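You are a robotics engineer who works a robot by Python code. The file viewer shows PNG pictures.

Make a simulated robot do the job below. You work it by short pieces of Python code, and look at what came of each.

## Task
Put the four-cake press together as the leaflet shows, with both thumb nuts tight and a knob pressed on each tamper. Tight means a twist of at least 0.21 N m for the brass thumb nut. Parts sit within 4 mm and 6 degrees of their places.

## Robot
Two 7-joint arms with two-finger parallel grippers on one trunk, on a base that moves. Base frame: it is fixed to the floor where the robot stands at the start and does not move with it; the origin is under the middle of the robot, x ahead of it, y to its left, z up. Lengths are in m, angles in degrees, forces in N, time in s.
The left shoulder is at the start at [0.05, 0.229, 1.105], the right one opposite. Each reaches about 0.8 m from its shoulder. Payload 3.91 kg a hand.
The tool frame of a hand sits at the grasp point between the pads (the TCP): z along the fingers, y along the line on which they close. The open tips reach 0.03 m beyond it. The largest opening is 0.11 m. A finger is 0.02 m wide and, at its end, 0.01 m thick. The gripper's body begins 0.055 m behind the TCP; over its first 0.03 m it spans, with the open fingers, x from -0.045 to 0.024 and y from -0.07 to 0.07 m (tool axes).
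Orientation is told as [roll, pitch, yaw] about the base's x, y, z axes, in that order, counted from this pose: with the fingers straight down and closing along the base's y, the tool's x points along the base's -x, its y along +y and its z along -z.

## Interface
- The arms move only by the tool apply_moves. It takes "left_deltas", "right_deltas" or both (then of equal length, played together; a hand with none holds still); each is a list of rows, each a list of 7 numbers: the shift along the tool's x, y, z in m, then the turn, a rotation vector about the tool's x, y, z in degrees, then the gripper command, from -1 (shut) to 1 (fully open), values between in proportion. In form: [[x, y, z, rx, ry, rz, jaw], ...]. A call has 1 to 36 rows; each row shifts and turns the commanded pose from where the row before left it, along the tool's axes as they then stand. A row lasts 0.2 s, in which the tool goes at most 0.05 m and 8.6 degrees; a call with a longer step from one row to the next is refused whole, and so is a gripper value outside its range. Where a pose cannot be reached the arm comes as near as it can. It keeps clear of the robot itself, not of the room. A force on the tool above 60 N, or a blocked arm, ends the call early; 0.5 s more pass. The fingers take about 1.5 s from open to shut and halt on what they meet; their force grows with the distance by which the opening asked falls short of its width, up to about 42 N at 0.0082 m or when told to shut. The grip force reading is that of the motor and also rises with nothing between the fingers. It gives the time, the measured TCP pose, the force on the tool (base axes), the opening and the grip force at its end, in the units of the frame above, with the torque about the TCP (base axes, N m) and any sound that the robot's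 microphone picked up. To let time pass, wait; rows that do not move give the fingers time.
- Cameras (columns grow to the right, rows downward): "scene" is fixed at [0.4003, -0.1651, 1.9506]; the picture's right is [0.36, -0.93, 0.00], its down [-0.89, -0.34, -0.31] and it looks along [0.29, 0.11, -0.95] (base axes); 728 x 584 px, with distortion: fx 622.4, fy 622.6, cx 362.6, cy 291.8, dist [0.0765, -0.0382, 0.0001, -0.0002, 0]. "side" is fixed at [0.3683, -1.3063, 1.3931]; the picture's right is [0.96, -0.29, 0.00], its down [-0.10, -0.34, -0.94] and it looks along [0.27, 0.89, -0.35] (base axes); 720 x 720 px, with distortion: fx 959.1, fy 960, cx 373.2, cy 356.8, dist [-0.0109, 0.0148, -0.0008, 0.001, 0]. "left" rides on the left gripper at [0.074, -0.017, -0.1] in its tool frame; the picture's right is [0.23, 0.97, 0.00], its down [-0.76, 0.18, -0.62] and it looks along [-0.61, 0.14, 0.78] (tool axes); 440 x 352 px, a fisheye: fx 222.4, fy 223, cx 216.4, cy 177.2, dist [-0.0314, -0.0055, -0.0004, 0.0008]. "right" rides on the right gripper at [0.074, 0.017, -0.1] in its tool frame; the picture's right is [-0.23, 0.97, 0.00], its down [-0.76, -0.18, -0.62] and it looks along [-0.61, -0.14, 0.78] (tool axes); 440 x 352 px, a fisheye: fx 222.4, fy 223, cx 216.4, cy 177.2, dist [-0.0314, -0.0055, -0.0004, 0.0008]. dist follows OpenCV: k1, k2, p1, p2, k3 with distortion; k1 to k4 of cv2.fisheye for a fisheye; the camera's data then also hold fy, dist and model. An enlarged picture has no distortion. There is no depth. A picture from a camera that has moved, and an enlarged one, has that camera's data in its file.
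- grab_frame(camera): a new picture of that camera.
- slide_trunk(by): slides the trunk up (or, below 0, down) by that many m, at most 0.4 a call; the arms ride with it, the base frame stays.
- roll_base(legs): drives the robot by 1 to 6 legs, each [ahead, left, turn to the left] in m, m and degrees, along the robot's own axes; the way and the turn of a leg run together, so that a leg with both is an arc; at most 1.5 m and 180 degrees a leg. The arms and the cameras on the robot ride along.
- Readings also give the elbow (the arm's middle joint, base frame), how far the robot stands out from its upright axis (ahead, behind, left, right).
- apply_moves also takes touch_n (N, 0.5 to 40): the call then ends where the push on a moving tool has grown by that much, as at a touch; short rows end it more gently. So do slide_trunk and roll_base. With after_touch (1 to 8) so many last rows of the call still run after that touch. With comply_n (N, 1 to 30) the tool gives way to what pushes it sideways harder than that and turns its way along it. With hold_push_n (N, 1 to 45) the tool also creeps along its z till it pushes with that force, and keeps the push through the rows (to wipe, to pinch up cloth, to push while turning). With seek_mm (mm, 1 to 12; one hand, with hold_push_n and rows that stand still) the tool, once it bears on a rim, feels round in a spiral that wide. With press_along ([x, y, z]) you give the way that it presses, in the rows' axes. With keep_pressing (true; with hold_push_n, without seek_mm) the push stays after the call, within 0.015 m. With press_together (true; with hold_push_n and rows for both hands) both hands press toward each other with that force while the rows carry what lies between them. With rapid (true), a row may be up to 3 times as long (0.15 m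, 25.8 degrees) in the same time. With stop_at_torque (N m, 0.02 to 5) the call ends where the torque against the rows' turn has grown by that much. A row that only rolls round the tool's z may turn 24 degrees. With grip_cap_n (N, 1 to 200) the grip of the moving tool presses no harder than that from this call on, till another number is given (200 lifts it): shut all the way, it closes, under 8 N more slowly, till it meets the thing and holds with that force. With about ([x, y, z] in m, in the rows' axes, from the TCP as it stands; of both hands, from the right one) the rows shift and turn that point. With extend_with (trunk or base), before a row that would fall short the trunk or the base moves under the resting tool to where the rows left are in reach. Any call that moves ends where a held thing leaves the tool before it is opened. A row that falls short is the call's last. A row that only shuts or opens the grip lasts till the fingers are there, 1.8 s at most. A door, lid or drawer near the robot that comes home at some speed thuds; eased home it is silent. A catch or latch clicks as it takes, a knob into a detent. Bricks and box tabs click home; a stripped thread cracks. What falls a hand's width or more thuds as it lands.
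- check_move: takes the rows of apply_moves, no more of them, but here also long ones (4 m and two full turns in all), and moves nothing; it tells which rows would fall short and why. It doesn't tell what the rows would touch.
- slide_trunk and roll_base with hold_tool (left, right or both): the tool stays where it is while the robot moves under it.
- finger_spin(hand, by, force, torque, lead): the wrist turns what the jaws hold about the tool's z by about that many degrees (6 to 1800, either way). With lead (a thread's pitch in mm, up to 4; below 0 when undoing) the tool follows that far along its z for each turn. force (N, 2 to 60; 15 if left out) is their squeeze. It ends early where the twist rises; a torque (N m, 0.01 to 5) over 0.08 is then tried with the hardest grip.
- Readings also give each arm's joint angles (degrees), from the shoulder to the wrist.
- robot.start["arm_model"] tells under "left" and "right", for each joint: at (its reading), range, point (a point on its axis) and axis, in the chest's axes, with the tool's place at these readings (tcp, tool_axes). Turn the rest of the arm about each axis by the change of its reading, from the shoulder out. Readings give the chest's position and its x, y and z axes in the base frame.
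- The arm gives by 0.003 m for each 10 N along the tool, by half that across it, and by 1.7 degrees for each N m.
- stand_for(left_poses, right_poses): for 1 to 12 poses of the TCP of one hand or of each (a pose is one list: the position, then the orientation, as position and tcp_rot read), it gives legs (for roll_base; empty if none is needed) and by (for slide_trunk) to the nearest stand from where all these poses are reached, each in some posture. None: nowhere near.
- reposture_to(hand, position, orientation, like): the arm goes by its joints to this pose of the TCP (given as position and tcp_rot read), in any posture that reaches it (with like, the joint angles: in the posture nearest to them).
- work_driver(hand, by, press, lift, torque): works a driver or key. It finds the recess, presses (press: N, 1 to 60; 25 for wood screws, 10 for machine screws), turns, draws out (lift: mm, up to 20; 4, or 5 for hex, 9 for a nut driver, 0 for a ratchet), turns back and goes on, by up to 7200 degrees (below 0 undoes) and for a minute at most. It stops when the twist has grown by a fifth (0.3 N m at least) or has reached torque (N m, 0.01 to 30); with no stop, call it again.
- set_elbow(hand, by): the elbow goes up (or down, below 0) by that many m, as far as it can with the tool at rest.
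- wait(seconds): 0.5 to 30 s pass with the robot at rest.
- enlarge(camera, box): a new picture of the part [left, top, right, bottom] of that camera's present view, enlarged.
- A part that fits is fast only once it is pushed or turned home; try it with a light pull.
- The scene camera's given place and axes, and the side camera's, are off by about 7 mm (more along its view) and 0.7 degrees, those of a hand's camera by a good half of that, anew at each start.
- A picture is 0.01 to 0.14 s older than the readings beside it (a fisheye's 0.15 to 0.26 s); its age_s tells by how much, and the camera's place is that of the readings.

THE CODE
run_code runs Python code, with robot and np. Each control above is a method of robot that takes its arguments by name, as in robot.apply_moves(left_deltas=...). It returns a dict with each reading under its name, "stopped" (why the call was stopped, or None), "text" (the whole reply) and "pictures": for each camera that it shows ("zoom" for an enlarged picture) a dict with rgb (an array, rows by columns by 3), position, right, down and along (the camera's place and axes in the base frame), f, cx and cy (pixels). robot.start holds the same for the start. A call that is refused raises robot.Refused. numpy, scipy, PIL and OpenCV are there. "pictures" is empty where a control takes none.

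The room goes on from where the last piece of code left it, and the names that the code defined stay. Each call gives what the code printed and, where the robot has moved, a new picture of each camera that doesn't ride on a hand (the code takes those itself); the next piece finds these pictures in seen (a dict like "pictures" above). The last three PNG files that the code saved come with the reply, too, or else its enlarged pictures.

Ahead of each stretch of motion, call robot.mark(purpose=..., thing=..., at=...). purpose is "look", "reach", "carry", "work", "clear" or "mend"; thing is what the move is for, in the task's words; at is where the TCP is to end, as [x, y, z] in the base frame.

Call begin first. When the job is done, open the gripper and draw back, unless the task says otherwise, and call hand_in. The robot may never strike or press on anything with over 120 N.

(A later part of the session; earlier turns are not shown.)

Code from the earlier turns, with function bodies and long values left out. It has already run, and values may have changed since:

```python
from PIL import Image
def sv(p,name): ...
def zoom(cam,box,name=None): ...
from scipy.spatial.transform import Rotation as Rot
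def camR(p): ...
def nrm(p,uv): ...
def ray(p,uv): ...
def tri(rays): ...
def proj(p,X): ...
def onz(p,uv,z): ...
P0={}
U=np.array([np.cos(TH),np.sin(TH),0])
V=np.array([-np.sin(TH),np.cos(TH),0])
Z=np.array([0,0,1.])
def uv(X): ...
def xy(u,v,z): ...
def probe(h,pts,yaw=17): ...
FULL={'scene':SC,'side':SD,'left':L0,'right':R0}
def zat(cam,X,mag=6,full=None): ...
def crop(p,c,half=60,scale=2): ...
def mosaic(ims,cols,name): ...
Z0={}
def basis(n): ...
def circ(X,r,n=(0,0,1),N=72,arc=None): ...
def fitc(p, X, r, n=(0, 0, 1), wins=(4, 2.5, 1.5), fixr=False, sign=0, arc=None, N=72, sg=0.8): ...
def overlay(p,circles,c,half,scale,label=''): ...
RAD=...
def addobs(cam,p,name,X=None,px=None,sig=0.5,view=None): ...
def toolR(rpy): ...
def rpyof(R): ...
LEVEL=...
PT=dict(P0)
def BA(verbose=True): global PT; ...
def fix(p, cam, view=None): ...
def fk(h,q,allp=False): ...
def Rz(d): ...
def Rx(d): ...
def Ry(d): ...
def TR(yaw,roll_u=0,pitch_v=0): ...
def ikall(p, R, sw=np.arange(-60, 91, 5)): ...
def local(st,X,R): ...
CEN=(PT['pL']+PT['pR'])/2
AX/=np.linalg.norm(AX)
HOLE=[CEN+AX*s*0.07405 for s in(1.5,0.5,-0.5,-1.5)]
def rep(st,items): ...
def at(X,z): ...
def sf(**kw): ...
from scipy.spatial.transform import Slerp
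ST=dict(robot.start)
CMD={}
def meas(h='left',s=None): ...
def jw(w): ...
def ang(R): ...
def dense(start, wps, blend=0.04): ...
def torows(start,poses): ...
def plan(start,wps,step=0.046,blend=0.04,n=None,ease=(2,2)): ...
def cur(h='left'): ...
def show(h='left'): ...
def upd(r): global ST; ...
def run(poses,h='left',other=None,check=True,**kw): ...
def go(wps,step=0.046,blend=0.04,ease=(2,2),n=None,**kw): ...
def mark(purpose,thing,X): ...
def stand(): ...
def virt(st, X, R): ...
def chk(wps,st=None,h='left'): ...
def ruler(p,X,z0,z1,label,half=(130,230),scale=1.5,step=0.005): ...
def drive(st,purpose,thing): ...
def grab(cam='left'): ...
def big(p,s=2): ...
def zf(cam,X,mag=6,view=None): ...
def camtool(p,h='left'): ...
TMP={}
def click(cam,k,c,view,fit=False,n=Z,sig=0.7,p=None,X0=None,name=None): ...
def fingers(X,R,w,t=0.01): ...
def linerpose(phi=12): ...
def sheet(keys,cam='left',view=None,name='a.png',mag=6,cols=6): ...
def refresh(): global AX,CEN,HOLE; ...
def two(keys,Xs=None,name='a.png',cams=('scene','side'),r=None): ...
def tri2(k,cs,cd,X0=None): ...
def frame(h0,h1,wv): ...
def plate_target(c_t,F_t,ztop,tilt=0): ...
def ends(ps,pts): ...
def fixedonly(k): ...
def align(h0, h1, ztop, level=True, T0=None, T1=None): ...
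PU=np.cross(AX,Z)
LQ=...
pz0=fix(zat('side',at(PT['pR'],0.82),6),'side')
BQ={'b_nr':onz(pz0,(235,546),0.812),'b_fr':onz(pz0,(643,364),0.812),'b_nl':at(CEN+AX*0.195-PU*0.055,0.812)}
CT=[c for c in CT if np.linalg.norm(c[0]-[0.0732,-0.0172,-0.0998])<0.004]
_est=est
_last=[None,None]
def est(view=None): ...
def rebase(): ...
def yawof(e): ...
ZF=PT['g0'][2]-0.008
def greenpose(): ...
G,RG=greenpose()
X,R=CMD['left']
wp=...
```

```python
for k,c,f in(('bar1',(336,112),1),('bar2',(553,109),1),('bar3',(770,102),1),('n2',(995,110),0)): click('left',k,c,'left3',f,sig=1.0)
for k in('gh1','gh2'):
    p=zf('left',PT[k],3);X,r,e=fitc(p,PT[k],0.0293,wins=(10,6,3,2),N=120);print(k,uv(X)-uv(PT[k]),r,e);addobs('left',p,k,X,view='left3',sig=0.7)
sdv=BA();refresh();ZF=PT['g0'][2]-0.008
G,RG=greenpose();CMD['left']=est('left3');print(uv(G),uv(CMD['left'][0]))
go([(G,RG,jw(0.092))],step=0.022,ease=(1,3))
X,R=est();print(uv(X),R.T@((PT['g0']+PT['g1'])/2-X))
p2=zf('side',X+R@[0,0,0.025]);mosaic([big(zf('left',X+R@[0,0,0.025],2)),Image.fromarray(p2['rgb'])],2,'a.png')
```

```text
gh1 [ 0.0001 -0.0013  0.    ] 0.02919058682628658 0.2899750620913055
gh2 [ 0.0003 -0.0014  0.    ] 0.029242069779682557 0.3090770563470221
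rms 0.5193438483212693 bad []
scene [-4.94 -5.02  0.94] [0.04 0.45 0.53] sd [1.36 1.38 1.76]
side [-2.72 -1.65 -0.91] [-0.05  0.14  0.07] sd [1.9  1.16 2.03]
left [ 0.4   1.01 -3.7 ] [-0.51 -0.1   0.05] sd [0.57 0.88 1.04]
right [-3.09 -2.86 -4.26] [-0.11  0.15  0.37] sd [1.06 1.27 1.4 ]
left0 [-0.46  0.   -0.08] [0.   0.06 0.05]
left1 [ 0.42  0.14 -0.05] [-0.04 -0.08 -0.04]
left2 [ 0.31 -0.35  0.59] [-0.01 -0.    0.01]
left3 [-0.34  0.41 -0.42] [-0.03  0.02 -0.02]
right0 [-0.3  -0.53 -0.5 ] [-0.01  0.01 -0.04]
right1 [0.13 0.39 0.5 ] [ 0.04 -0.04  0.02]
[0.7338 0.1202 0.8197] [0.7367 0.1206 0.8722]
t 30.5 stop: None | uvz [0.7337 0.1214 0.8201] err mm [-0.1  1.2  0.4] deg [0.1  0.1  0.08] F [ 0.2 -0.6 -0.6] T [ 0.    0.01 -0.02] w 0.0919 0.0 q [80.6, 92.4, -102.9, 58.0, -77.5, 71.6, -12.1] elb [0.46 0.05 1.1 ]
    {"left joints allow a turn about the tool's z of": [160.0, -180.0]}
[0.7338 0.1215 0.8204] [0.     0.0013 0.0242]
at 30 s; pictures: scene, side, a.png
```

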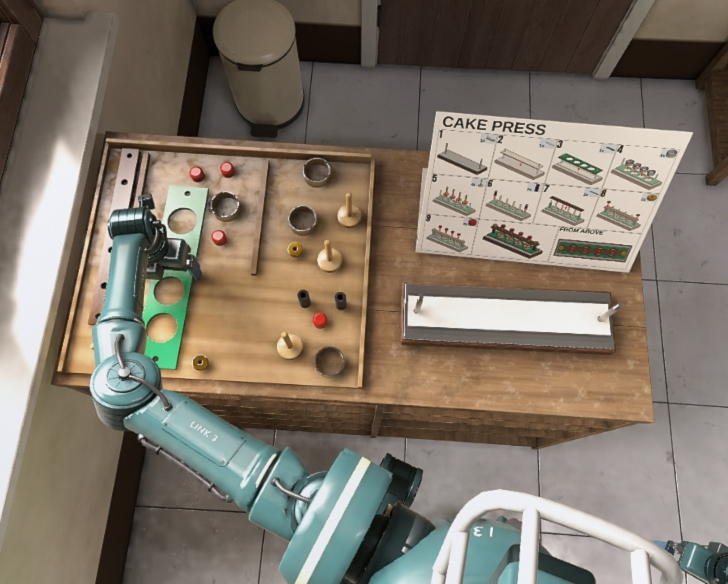

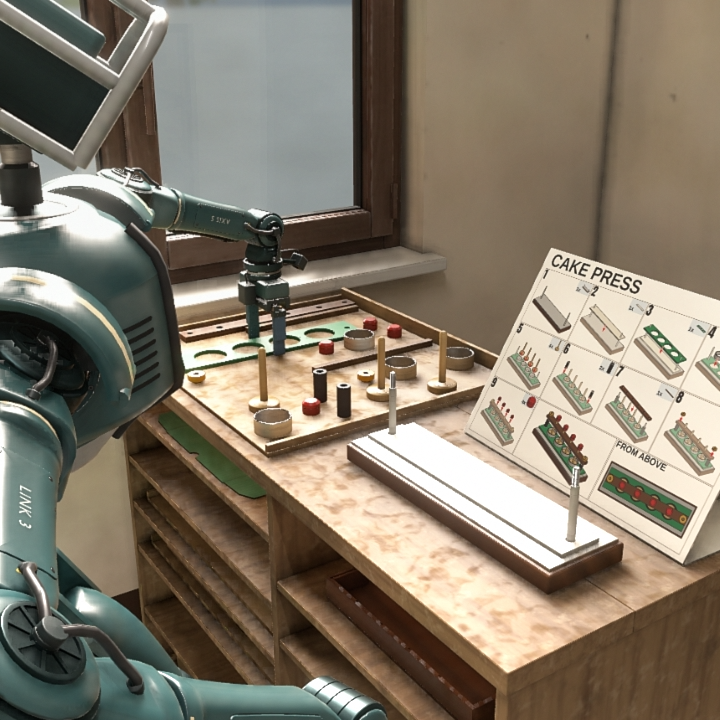

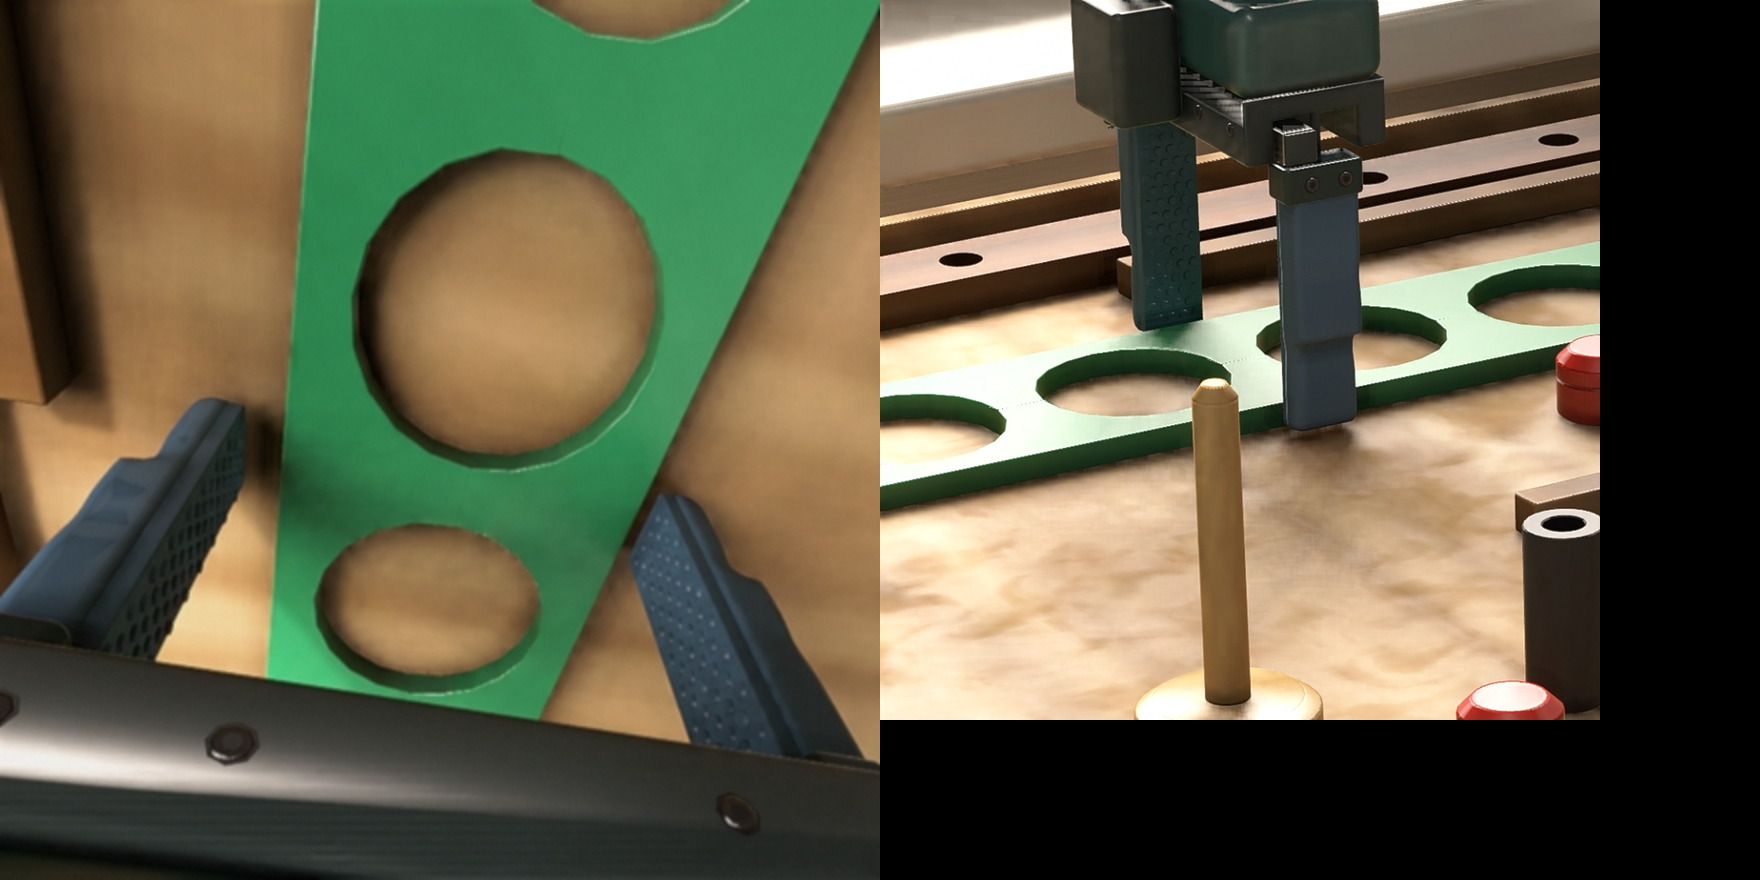

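```python
p0,R0_=CMD['left'];p1=p0+R0_@[0,0.0012,0.0008]
run([(p1,R0_,jw(0.085)),(p1,R0_,-1)],grip_cap_n=32)
X,R=est()
def fit2(X0,r,n=Z,wins=(6,3,2),cams=('scene','side'),N=72):
    rs=[];ims=[]
    for cam in cams:
        p=zf(cam,X0);Xc,rr,e=fitc(p,X0,r,n,wins=wins,fixr=True,N=N);rs.append(ray(p,proj(p,Xc)[0]));ims.append(overlay(p,[circ(Xc,r,n,36)],proj(p,X0)[0],55,2,cam+' %.2f'%e))
    Xc,e=tri(rs);return Xc,e[0],ims
IM=[];GM={}
for k in('g0','g1'):
    GM[k],e,ims=fit2(PT[k],0.00575);IM+=ims;print(k,(uv(GM[k])-uv(PT[k]))*1e3,e,R.T@(GM[k]-X))
mosaic(IM,4,'a.png')
p=zf('left',PT['gh2'],2.3);Xc,r,e=fitc(p,PT['gh2'],0.0292,wins=(10,6,3,2),N=120);print(R.T@(Xc-X),r,e)
```

```text
t 31.3 stop: None | uvz [0.7333 0.1198 0.8187] err mm [-0.5  0.8 -0.2] deg [ 0.09 -0.2  -0.01] F [ 0.7 -0.1  0.6] T [ 0.04 -0.04 -0.01] w 0.0799 29.4 q [80.5, 92.7, -102.9, 59.0, -77.7, 70.9, -11.6] elb [0.45 0.05 1.1 ]
    {"left joints allow a turn about the tool's z of": [160.0, -180.0]}
g0 [-0.6864 -0.431   0.2163] 0.0006082941605743429 [-0.1725 -0.0001  0.0217]
g1 [-0.2905 -0.9271  0.1156] 6.002824051197029e-05 [0.1719 0.0003 0.0233]
[0.0363 0.0003 0.0225] 0.029017448686248174 0.2984637060960744
at 31 s; pictures: scene, side, a.png
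```

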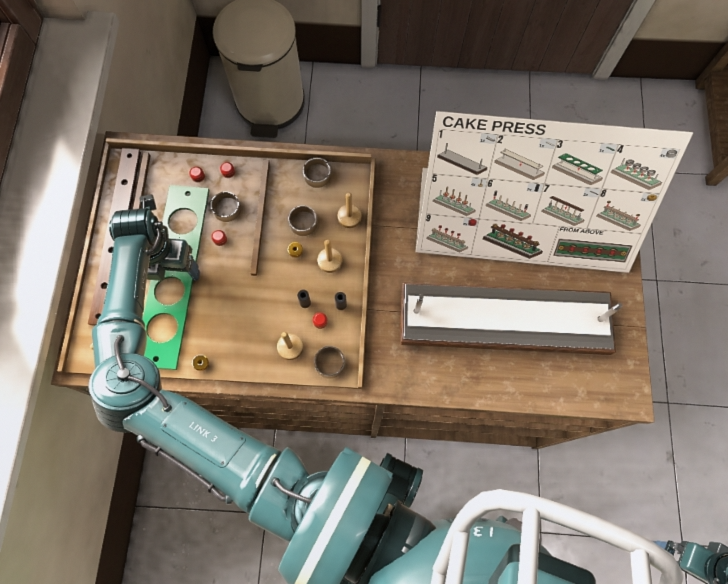

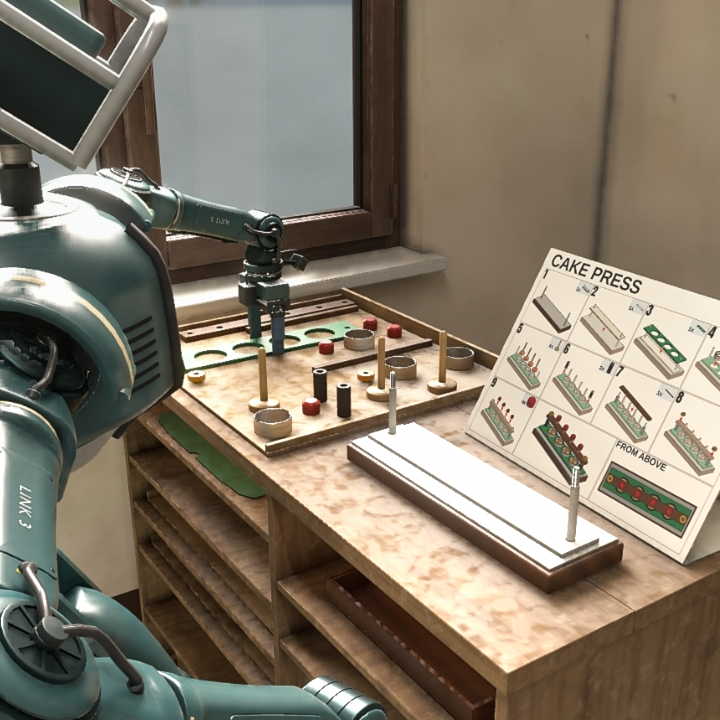

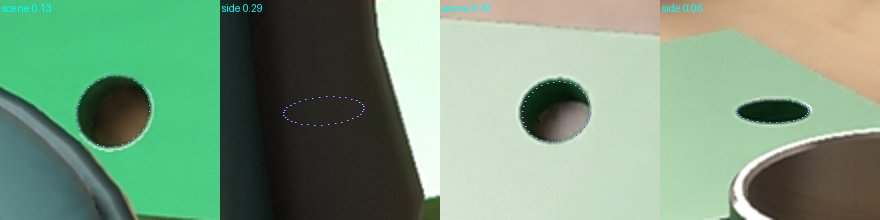

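```python
for k in GM: GM[k][2]=PT['g0'][2]
INH={k:R.T@(v-X) for k,v in GM.items()}
c_t,F_t=frame(INH['g0'],INH['g1'],R.T@np.cross(Z,GM['g1']-GM['g0']))
Ph,Rh=plate_target(c_t,F_t,0.925);print(uv(Ph),rpyof(Rh))
CMD['left']=(X,R);Rm=Slerp([0,1],Rot.from_matrix([R,Rh]))
mark('carry','green plate',at(Ph,0.849))
wp=[(at(X,0.97),R,-1),(xy(0.69,-0.28,0.98),Rm(0.85).as_matrix(),-1),(at(Ph,0.976),Rh,-1),(Ph,Rh,-1)]
go(wp,step=0.04,blend=[0.04,0.1,0.022],ease=(3,3))
X,R=est();IM=[]
for k in('g0','g1'):
    GM[k],e,ims=fit2(X+R@INH[k],0.00575,wins=(8,5,3,2));IM+=ims;print(k,(uv(GM[k])-uv(PT['pL' if k=='g0' else 'pR']))*1e3,e,R.T@(GM[k]-X))
mosaic(IM,4,'a.png')
```

```text
[ 0.6794 -0.5305  0.9477] [ -0.082    0.2598 107.6987]
t 36.7 stop: None | uvz [ 0.6823 -0.5331  0.9468] err mm [ 2.9 -2.5 -0.9] deg [0.16 0.18 0.2 ] F [-0.  -0.7 -1.3] T [ 0.02 -0.02  0.  ] w 0.0799 29.1 q [90.1, 27.8, -86.0, 85.0, -90.2, 94.0, -6.0] elb [ 0.63 -0.24  1.12]
    {"left joints allow a turn about the tool's z of": [160.0, -180.0]}
g0 [ 3.5959 -1.3413 14.5995] 5.7725390153273126e-05 [-0.1727 -0.001   0.0221]
g1 [ 4.7433 -1.233  14.0419] 8.532925293340655e-06 [ 0.1712 -0.0003  0.0233]
at 37 s; pictures: scene, side, a.png
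```

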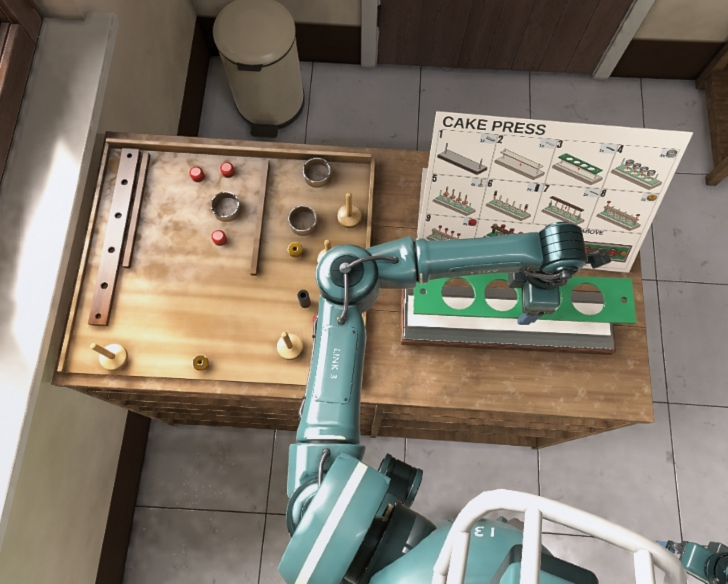

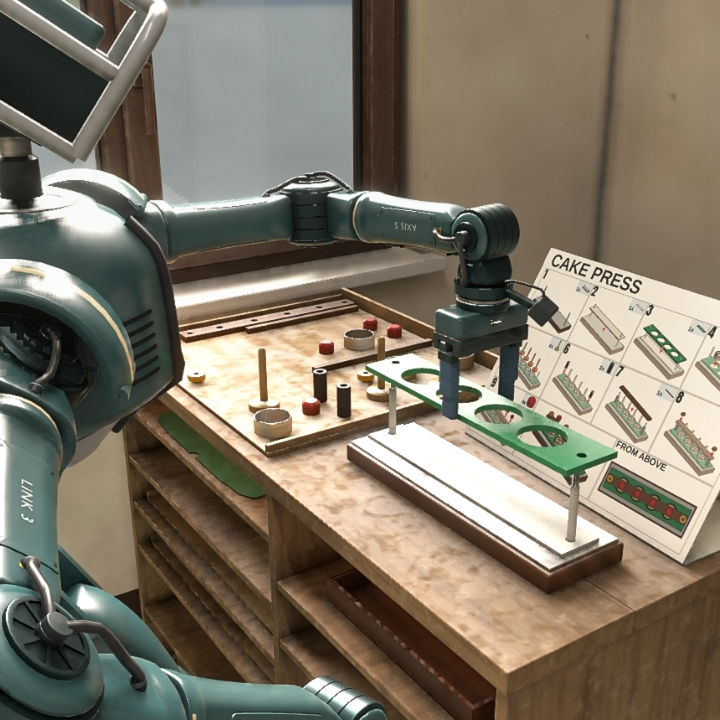

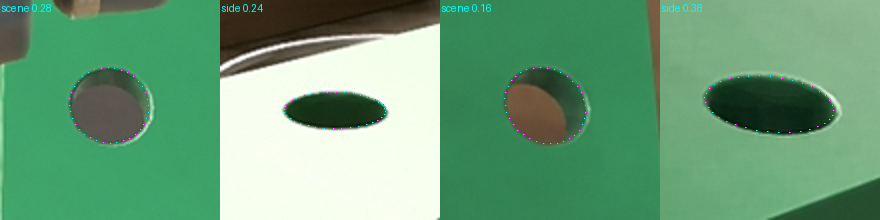

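```python
CMD['left']=(X,R)
P1,R1=align(GM['g0'],GM['g1'],0.9195)
go([(P1,R1,-1)],n=2,ease=(0,0))
def plateholes(keys,r=0.00575,wins=(6,4,2.5),T=None,name='a.png'):
    X,R=est();IM=[];out=[]
    for k,t in zip(keys,T or (PT['pL'],PT['pR'])):
        Xc,e,ims=fit2(X+R@INH[k],r,wins=wins);IM+=ims;out.append(Xc);print(k,np.round((uv(Xc)-uv(t))*1e3,2),'z',round(Xc[2],4),'miss',round(e*1e3,2),R.T@(Xc-X))
    mosaic(IM,4,name);return out
h0,h1=plateholes(('g0','g1'))
```

```text
t 37.4 stop: None | uvz [ 0.6791 -0.5311  0.9428] err mm [ 0.4 -0.   0.6] deg [0.1  0.05 0.26] F [ 0.2 -0.9 -1. ] T [-0.    0.03  0.04] w 0.0799 28.9 q [89.7, 28.1, -86.1, 86.2, -90.5, 93.6, -5.2] elb [ 0.63 -0.24  1.12]
    {"left joints allow a turn about the tool's z of": [160.0, -170.0]}
g0 [-0.53 -0.23 10.77] z 0.9206 miss 0.05 [-0.1727 -0.0009  0.0223]
g1 [ 0.87 -0.15 10.2 ] z 0.9198 miss 0.0 [ 0.1712 -0.0004  0.0237]
at 37 s; pictures: scene, side, a.png
```

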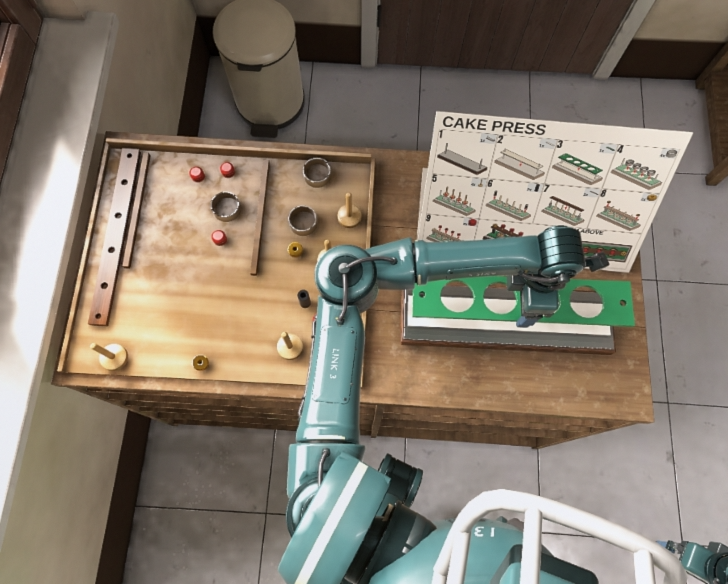

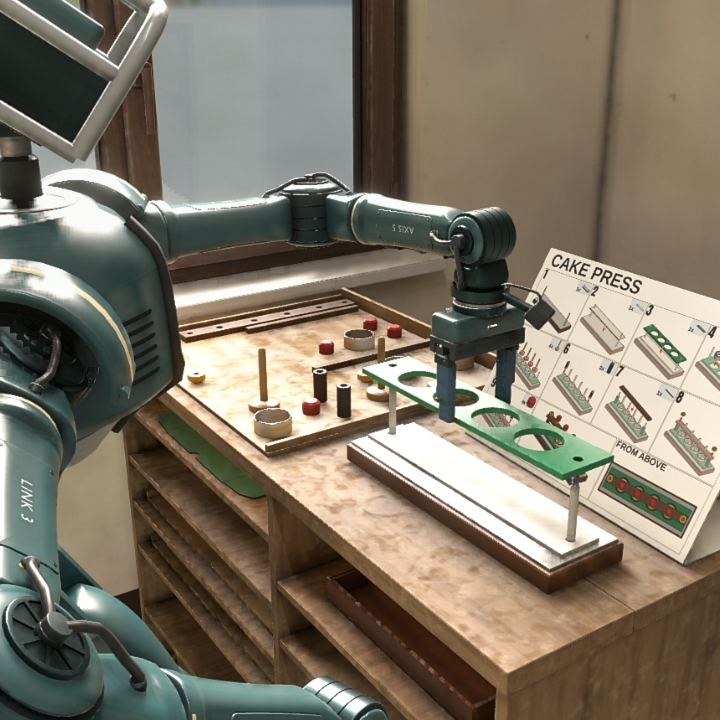

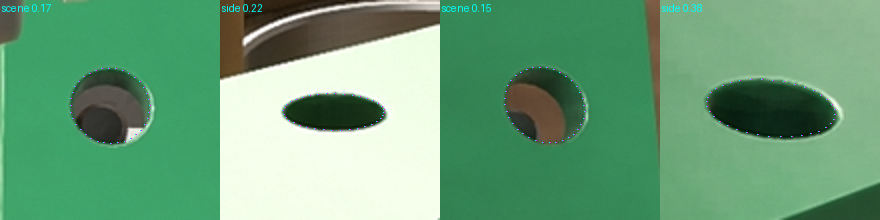

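```python
P1,R1=align(h0,h1,0.918)
go([(P1,R1,-1),(P1+[0,0,0.8965-0.918],R1,-1)],step=0.006,blend=0.002,ease=(1,1))
h0,h1=plateholes(('g0','g1'),wins=(4,3,2))
```

```text
t 38.7 stop: None | uvz [ 0.6774 -0.5316  0.9193] err mm [-1.1 -0.8  0.8] deg [-0.28 -0.16 -0.01] F [-0.5  0.4 -1.4] T [ 0.01 -0.03  0.04] w 0.0799 29.4 q [87.3, 28.6, -87.1, 87.0, -92.3, 90.9, -5.4] elb [ 0.63 -0.23  1.1 ]
    {"left joints allow a turn about the tool's z of": [160.0, -180.0]}
g0 [ -0.49  -0.21 -15.24] z 0.8946 miss 0.09 [-0.1729 -0.0011  0.0225]
g1 [ -1.95  -0.14 -13.21] z 0.8964 miss 0.09 [ 0.1709 -0.0006  0.0243]
at 39 s; pictures: scene, side, a.png
```

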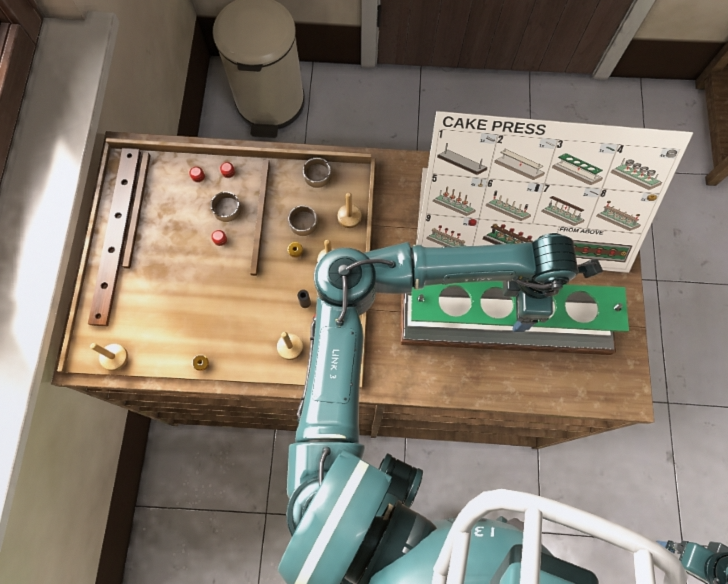

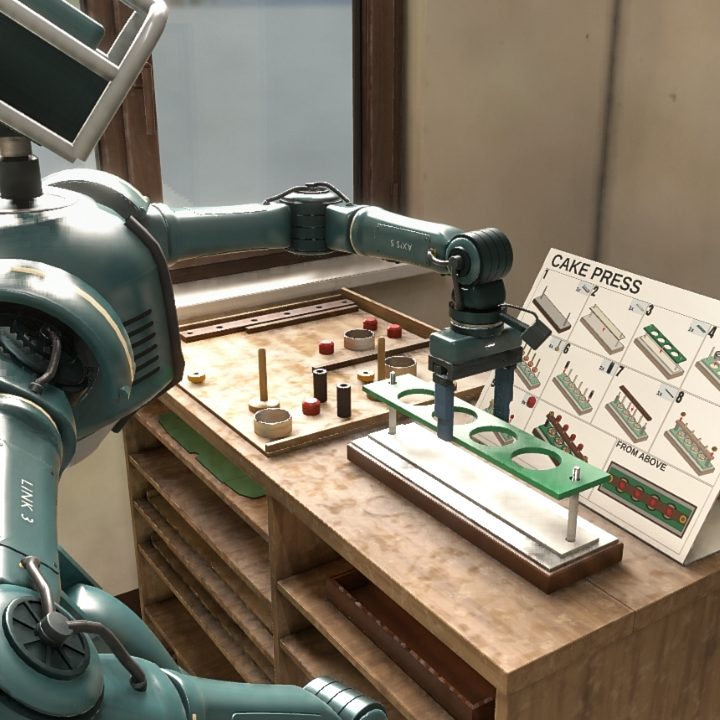

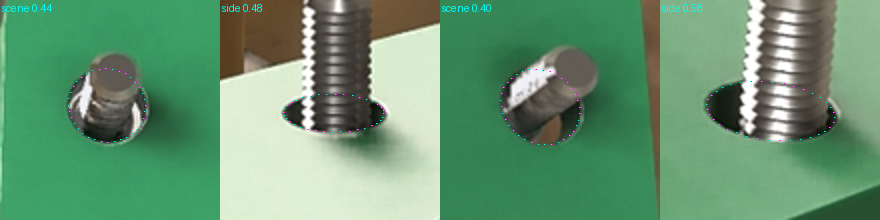

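```python
P1,R1=align(h0,h1,0.895)
run([(P1+[0,0,d],R1,-1) for d in(0,-0.002,-0.005,-0.009)])
h0,h1=plateholes(('g0','g1'),wins=(4,3,2))
```

```text
t 39.8 stop: None | uvz [ 0.6799 -0.5314  0.9119] err mm [ 0.2 -0.6  2.9] deg [ 0.51  0.15 -0.15] F [-2.9 -0.2  1.1] T [0.3  0.08 0.02] w 0.0799 29.7 q [86.9, 27.8, -87.7, 85.4, -92.7, 91.1, -6.1] elb [ 0.63 -0.24  1.1 ]
    {"left joints allow a turn about the tool's z of": [160.0, -180.0]}
g0 [  2.22  -0.55 -17.26] z 0.8925 miss 0.37 [-0.1723 -0.0015  0.0208]
g1 [ -0.53  -1.21 -21.75] z 0.8879 miss 1.18 [0.1723 0.0008 0.0226]
at 40 s; pictures: scene, side, a.png
```

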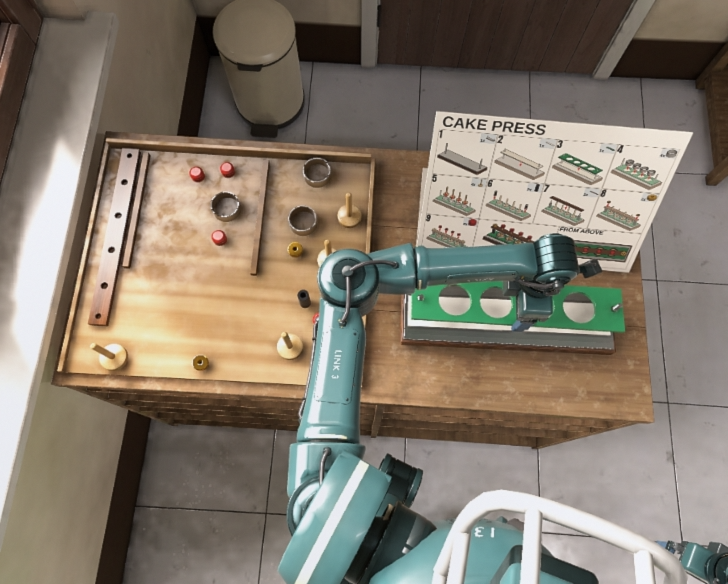

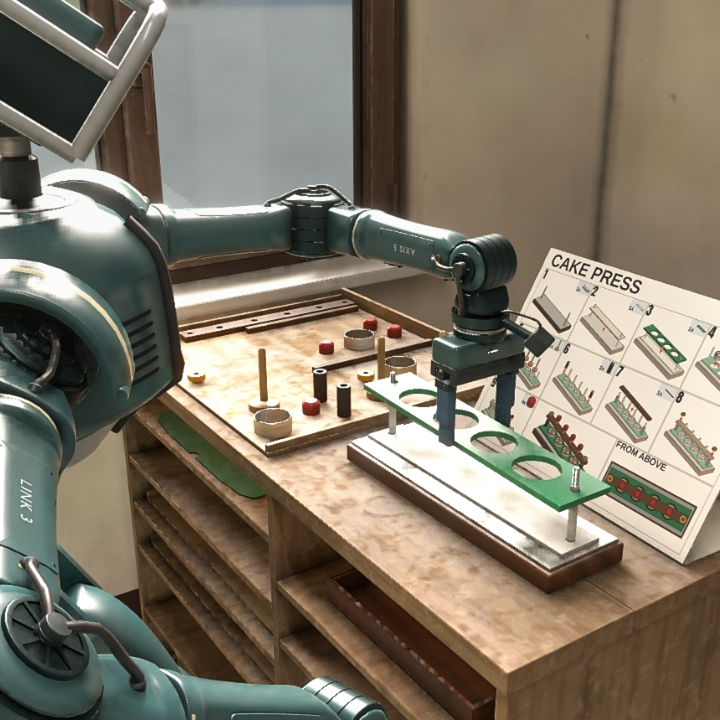

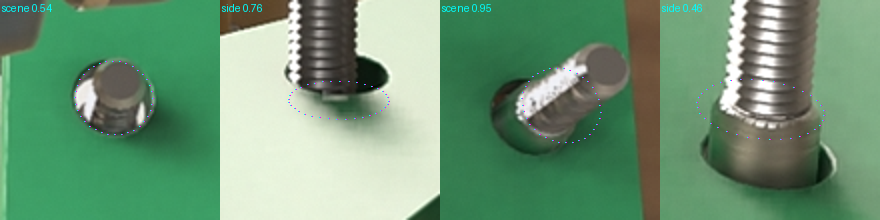

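```python
X,R=est();GP={k:X+R@INH[k] for k in INH};two(['g0','g1'],GP,'b.png')
h0,e0=tri2('g0',(111,98),(337-220,73+220),GP['g0']);h1,e1=tri2('g1',(532-440,115),(768-660,160),GP['g1'])
IM=[]
for h,t in((h0,PT['pL']),(h1,PT['pR'])):
    Xc,e,ims=fit2(h,0.0058,wins=(2,1.5));IM+=ims;print((uv(h)-uv(t))*1e3,(uv(Xc)-uv(t))*1e3,e,R.T@(Xc-X))
mosaic(IM,4,'a.png')
```

```text
[  1.685   -0.1466 -14.1027] [  1.7924  -0.5273 -14.2588] 0.00012059797480851318 [-0.1724 -0.0011  0.0178]
[  0.8198  -0.2031 -28.3587] [  0.8204   0.0946 -28.4557] 7.566501266544014e-05 [ 0.1711 -0.0006  0.0293]
at 40 s; pictures: b.png, a.png
```

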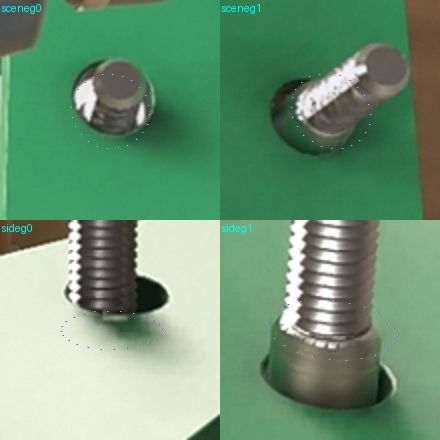

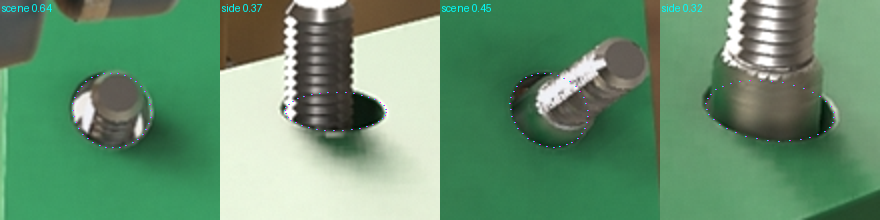

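```python
p0,R0_=CMD['left'];p1=p0-U*0.0017;R1=Rz(0.1)@R0_
run([(p1,R1,-1),(p1,R1,-1)])
INH['g0']=np.array([-0.1724,-0.001,0.018]);INH['g1']=np.array([0.1711,-0.0006,0.029])
h0,h1=plateholes(('g0','g1'),wins=(5,3,2))
```

```text
t 40.7 stop: None | uvz [ 0.6797 -0.5303  0.9115] err mm [1.6 0.5 2.5] deg [-0.29 -0.06 -0.05] F [ 0.6  0.  -1.5] T [-0.02 -0.04  0.02] w 0.0796 28.8 q [86.6, 28.6, -87.5, 86.5, -93.0, 90.2, -5.6] elb [ 0.63 -0.23  1.1 ]
    {"left joints allow a turn about the tool's z of": [160.0, -180.0]}
g0 [  0.67  -0.11 -17.9 ] z 0.8919 miss 0.03 [-0.1718 -0.0011  0.0181]
g1 [  0.45   0.11 -27.11] z 0.8825 miss 0.12 [ 0.1719 -0.0003  0.03  ]
at 41 s; pictures: scene, side, a.png
```

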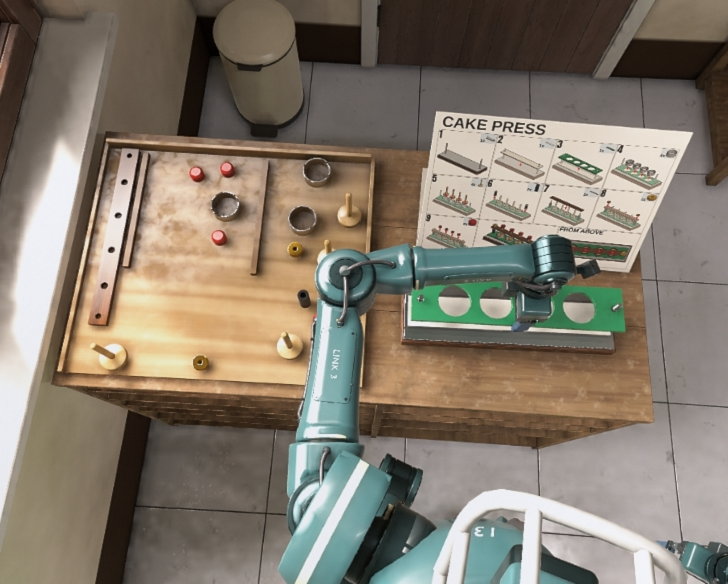

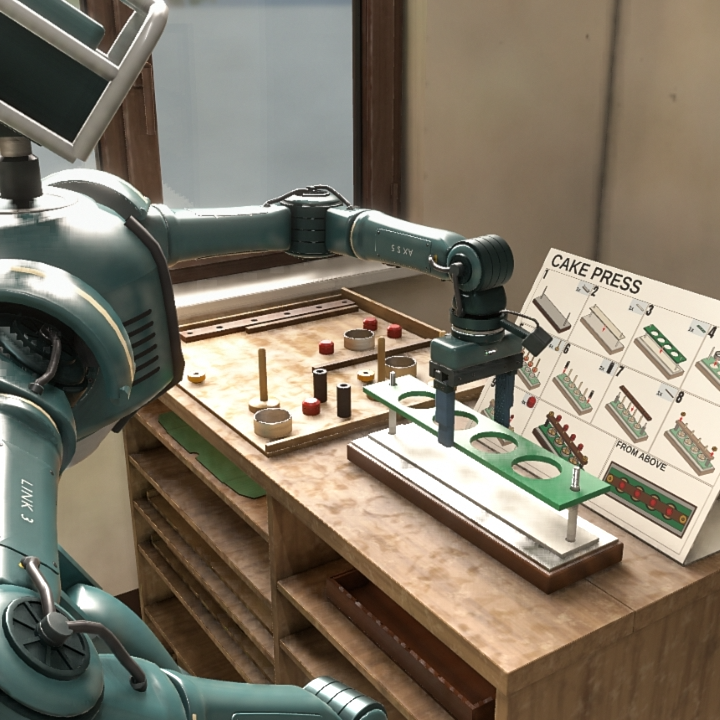

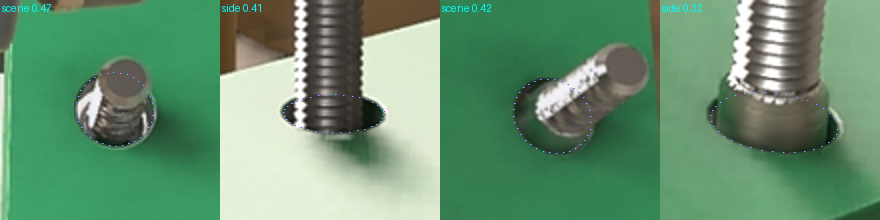

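```python
rebase();P1,R1=align(h0,h1,0.870);P2=P1+[0,0,0.8258-0.870]
go([(P1,R1,-1),(P2,R1,-1)],step=0.009,blend=0.005,ease=(1,2))
h0,h1=plateholes(('g0','g1'),wins=(5,3,2))
```

```text
t 42.7 stop: None | uvz [ 0.6776 -0.5302  0.8499] err mm [-1.  -0.7  0.1] deg [ 0.17 -0.21 -0.16] F [ 0.4 -0.2 -0.3] T [ 0.12 -0.05 -0.02] w 0.0796 28.6 q [80.6, 28.9, -89.9, 86.1, -97.9, 83.1, -6.0] elb [ 0.62 -0.23  1.07]
    {"left joints allow a turn about the tool's z of": [160.0, -180.0]}
g0 [ -0.21  -0.6  -83.63] z 0.8262 miss 0.02 [-0.1718 -0.0012  0.0178]
g1 [ -0.44  -0.03 -83.86] z 0.8258 miss 0.01 [ 0.1714 -0.0008  0.0294]
at 43 s; pictures: scene, side, a.png
```

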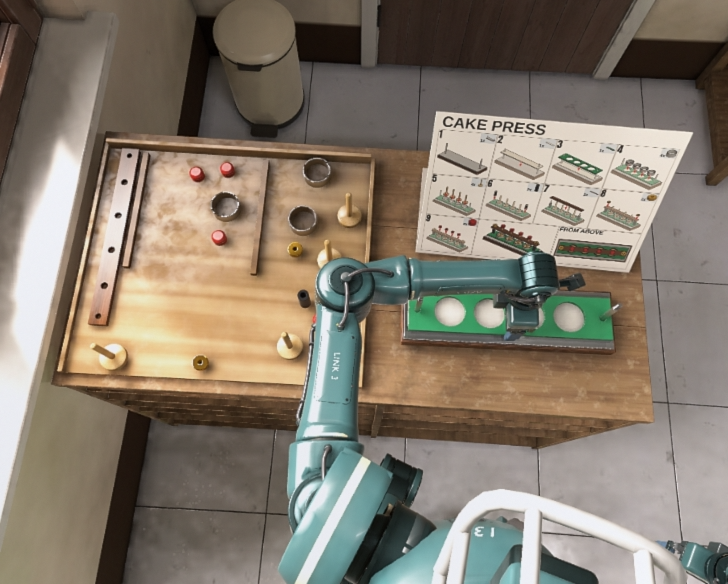

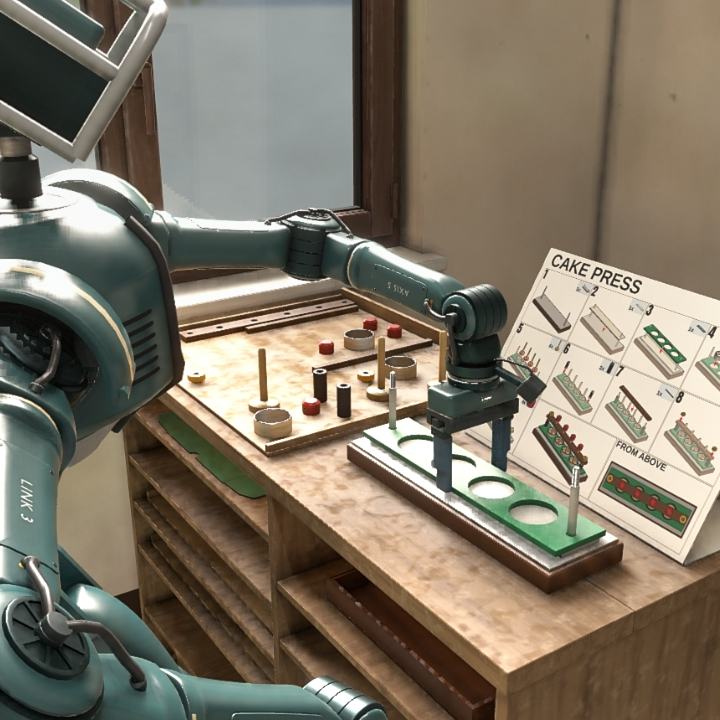

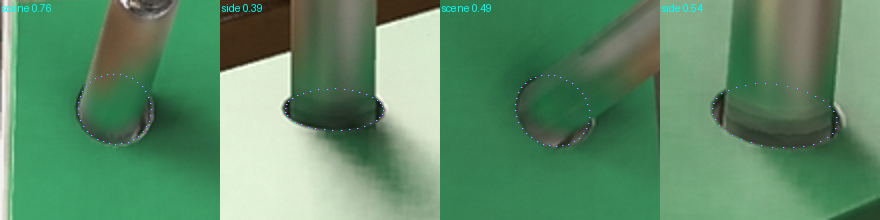

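```python
def release(thing,w):
    p0,R0_=CMD['left'];mark('clear',thing,p0);run([(p0,R0_,jw(w))])
release('green plate',0.09)
ZG=0.8257;ZL=0.8177
# rings again, with the present calibration
for k in('r1','r2','r3','r4'):
    rs=[]
    for cam in('scene','side'):
        p=fix(Z0[k,cam],cam);Xc,r,e=fitc(p,PT[k]+[0,-0.001,0],0.0266,wins=(8,5,3,2),N=120);rs.append(ray(p,proj(p,Xc)[0]))
    Xc,e=tri(rs);print(k,uv(Xc),e[0]);PT[k]=at(Xc,ZF+0.024)
rebase();X,R=CMD['left'];G=at(PT['r1'],ZF+0.0405);RG=TR(92)
mark('reach','first ring',G)
go([(at(X,0.90),R,jw(0.088)),(at(X,0.955)+(at(G-X,0))*0.12,TR(91),jw(0.08)),(at(G,0.955)-(at(G-X,0))*0.1,RG,jw(0.068)),(at(G,0.862),RG,jw(0.068))],blend=[0.02,0.05,0.06])
def look(X0,r,mag=2.6,wins=(10,6,3,2),name='a.png',extra=(),fixr=False,n=Z,sign=0,arc=None,N=120):
    # fit a level circle in the hand camera; gives its centre at the height of X0
    est();p=zf('left',X0,mag);Xc,rr,e=fitc(p,X0,r,n,wins=wins,N=N,fixr=fixr,sign=sign,arc=arc);Xo=onz(p,proj(p,Xc)[0],X0[2])
    if name: overlay(p,[circ(Xc,rr,n)]+list(extra),(220,220),220,2).save(name)
    print('look: off mm',np.round((uv(Xo)-uv(X0))*1e3,2),'dia',round(rr*2000,2),'fit',round(e,2));return Xo
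Xo=look(PT['r1'],0.0266);big(FULL['left']).save('b.png')
```

```text
t 43.2 stop: None | uvz [ 0.6771 -0.528   0.8488] err mm [-1.5  1.5 -1. ] deg [ 0.17 -0.21 -0.16] F [-0.3 -0.1  0. ] T [ 0.01  0.02 -0.01] w 0.0899 0.1 q [80.6, 29.1, -89.9, 86.3, -97.9, 83.1, -5.9] elb [ 0.62 -0.23  1.07]
    {'left_mean force': [-0.05, 0.15, -0.27], 'right_mean force': [0.0, -0.12, -0.02], "left joints allow a turn about the tool's z of": [160.0, -180.0]}
r1 [ 0.5717 -0.2006  0.8129] 0.0004235869421808653
r2 [ 0.8584 -0.1245  0.8123] 6.392188122109328e-05
r3 [ 0.9681 -0.1446  0.8127] 0.00010345456784075058
r4 [0.8789 0.0332 0.8125] 0.0003997902438466283
t 46.2 stop: None | uvz [ 0.5685 -0.2001  0.8645] err mm [-3.1  0.5  2.5] deg [-0.1  0.1 -0.1] F [ 0.  -0.2 -0.1] T [-0.02 -0.04  0.06] w 0.0683 0.1 q [75.4, 97.8, -88.1, 137.2, -97.9, 80.0, -22.1] elb [0.43 0.06 1.11]
    {"left joints allow a turn about the tool's z of": [150.0, -190.0]}
look: off mm [0.31 0.76 0.  ] dia 52.58 fit 0.13
at 46 s; pictures: scene, side, a.png, b.png
```

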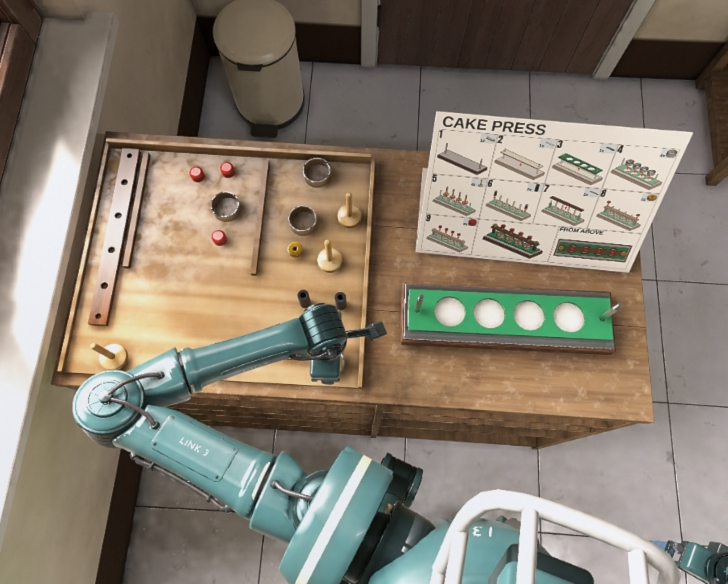

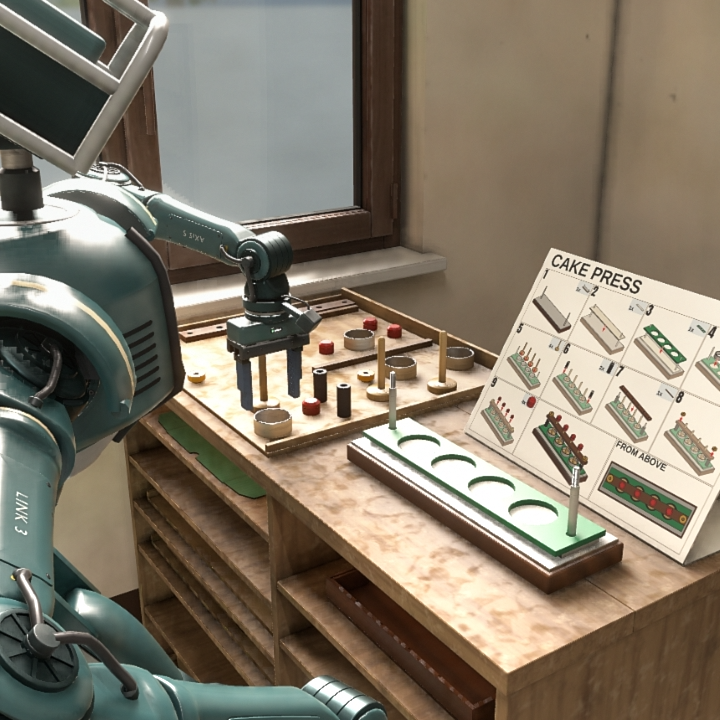

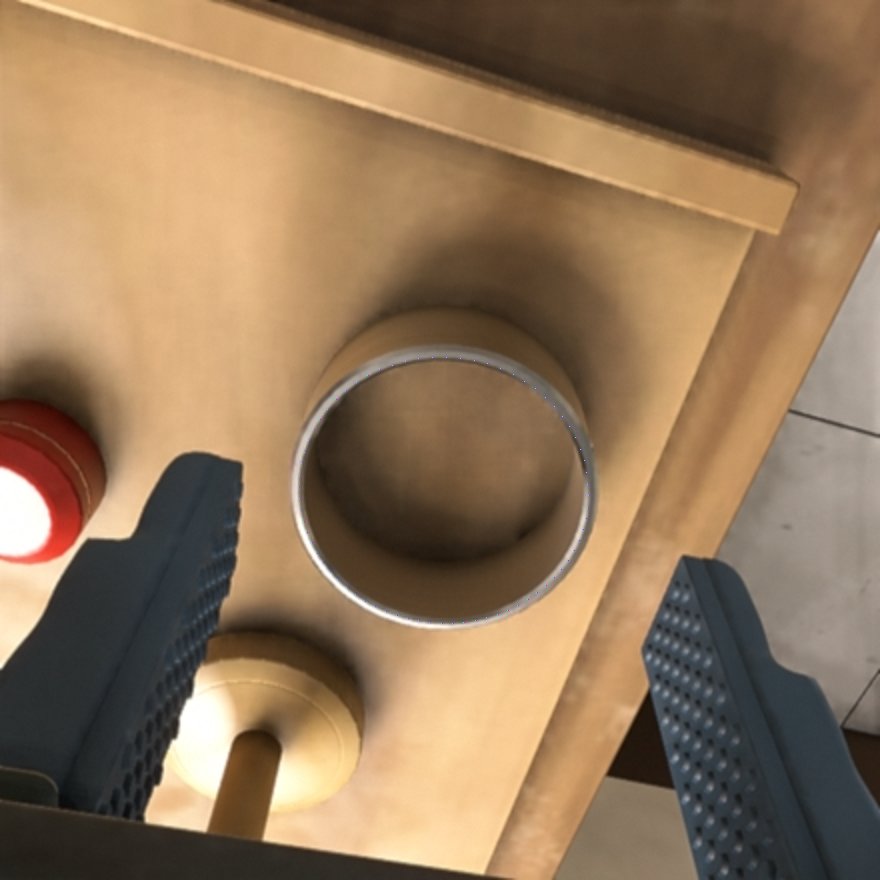

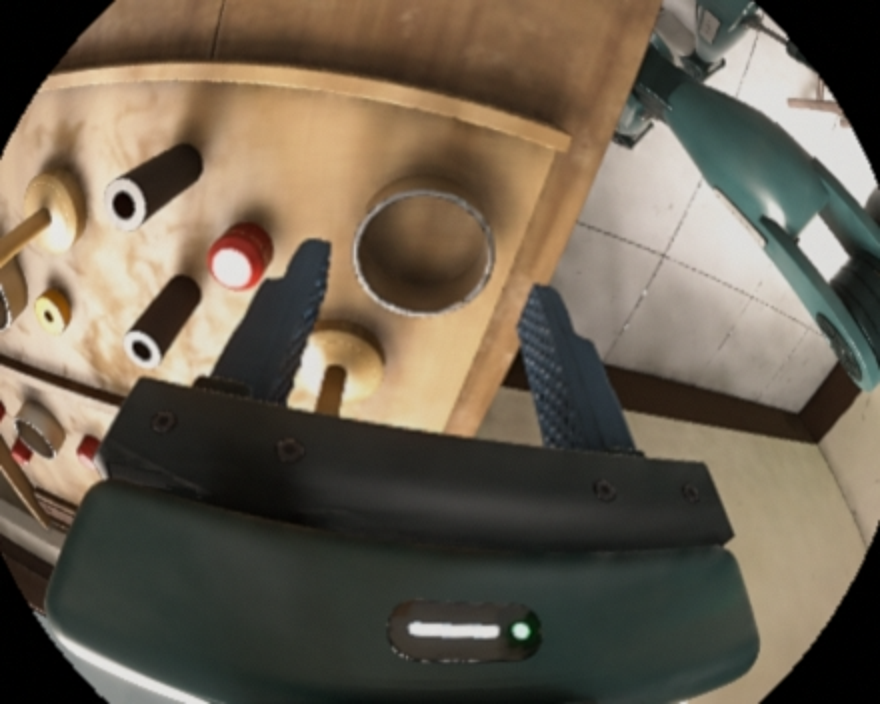

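```python
refresh()
def fitbig(X0,r,cams=('scene','side'),wins=(6,3,2)):
    rs=[];ims=[]
    for cam in cams:
        p=zf(cam,X0);Xc,rr,e=fitc(p,X0,r,wins=wins,N=120);rs.append(ray(p,proj(p,Xc)[0]));ims.append(overlay(p,[circ(Xc,rr)],proj(p,X0)[0],170,1,cam+' %.2f %.1f'%(e,rr*2000)))
        TMP[cam,'last']=(p,Xc)
    Xc,e=tri(rs);return Xc,e[0],ims
IM=[]
for i in range(4):
    Xc,e,ims=fitbig(at(HOLE[i],ZG),0.0292);IM+=ims;print(i,uv(Xc),(uv(Xc)-uv(at(HOLE[i],ZG)))*1e3,e);k='H%d'%i;PT[k]=P0[k]=Xc;RAD[k]=0.0292
    for cam in('scene','side'): addobs(cam,TMP[cam,'last'][0],k,TMP[cam,'last'][1],sig=0.5)
LEVEL.append(['H0','H1','H2','H3']);mosaic(IM,4,'a.png')
def autoobs(keys,view,mag=5,wins=(10,6,3,2),name='b.png'):
    ims=[]
    for k in keys:
        p=zf('left',PT[k],mag if RAD[k]<0.02 else 2.5);Xc,r,e=fitc(p,PT[k],RAD[k],wins=wins);ok=e<0.45 and abs(r/RAD[k]-1)<0.05
        print(k,np.round((uv(Xc)-uv(PT[k]))*1e3,2),round(r*2000,2),round(e,2),ok)
        if ok: addobs('left',p,k,Xc,view=view,sig=0.9)
        ims.append(overlay(p,[circ(Xc,r)],proj(p,Xc)[0],200,1,k))
    mosaic(ims,4,name)
RAD['s1']=RAD['s2']=0.0057
autoobs(['s1','s2','k1'],'left4');sdv=BA();refresh()
```

```text
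0 [ 0.6777 -0.4199  0.8264] [-0.3634 -0.6353  0.6541] 0.00013652973559705552
1 [ 0.6785 -0.4939  0.8262] [-0.3723 -0.5373  0.5269] 0.0001388242477473464
2 [ 0.6792 -0.5678  0.8262] [-0.5435 -0.4583  0.5177] 0.00010117787485993363
3 [ 0.6799 -0.6417  0.8261] [-0.6123 -0.3135  0.4227] 6.293018798787908e-05
s1 [-0.88  0.06 -0.62] 11.82 0.07 True
s2 [-0.85  0.04 -0.64] 11.82 0.09 True
k1 [-0.76  0.22 -0.17] 18.85 0.14 True
rms 0.5126829111720695 bad []
scene [-4.62 -5.34  0.63] [0.02 0.43 0.54] sd [1.21 1.35 1.68]
side [-2.77 -1.74 -1.38] [-0.05  0.14  0.07] sd [1.86 1.14 1.93]
left [ 0.26  1.02 -3.92] [-0.5  -0.11  0.06] sd [0.52 0.83 1.  ]
right [-3.21 -2.89 -4.34] [-0.11  0.14  0.38] sd [1.02 1.26 1.39]
left1 [ 0.41  0.18 -0.09] [-0.04 -0.08 -0.05]
left2 [ 0.21 -0.45  0.41] [-0.02 -0.    0.01]
left3 [-0.44  0.36 -0.61] [-0.04  0.02 -0.02]
left4 [ 0.33 -0.04  0.39] [ 0.01 -0.03 -0.  ]
right0 [-0.33 -0.49 -0.49] [-0.    0.02 -0.04]
right1 [0.14 0.35 0.49] [ 0.03 -0.04  0.02]
at 46 s; pictures: a.png, b.png
```

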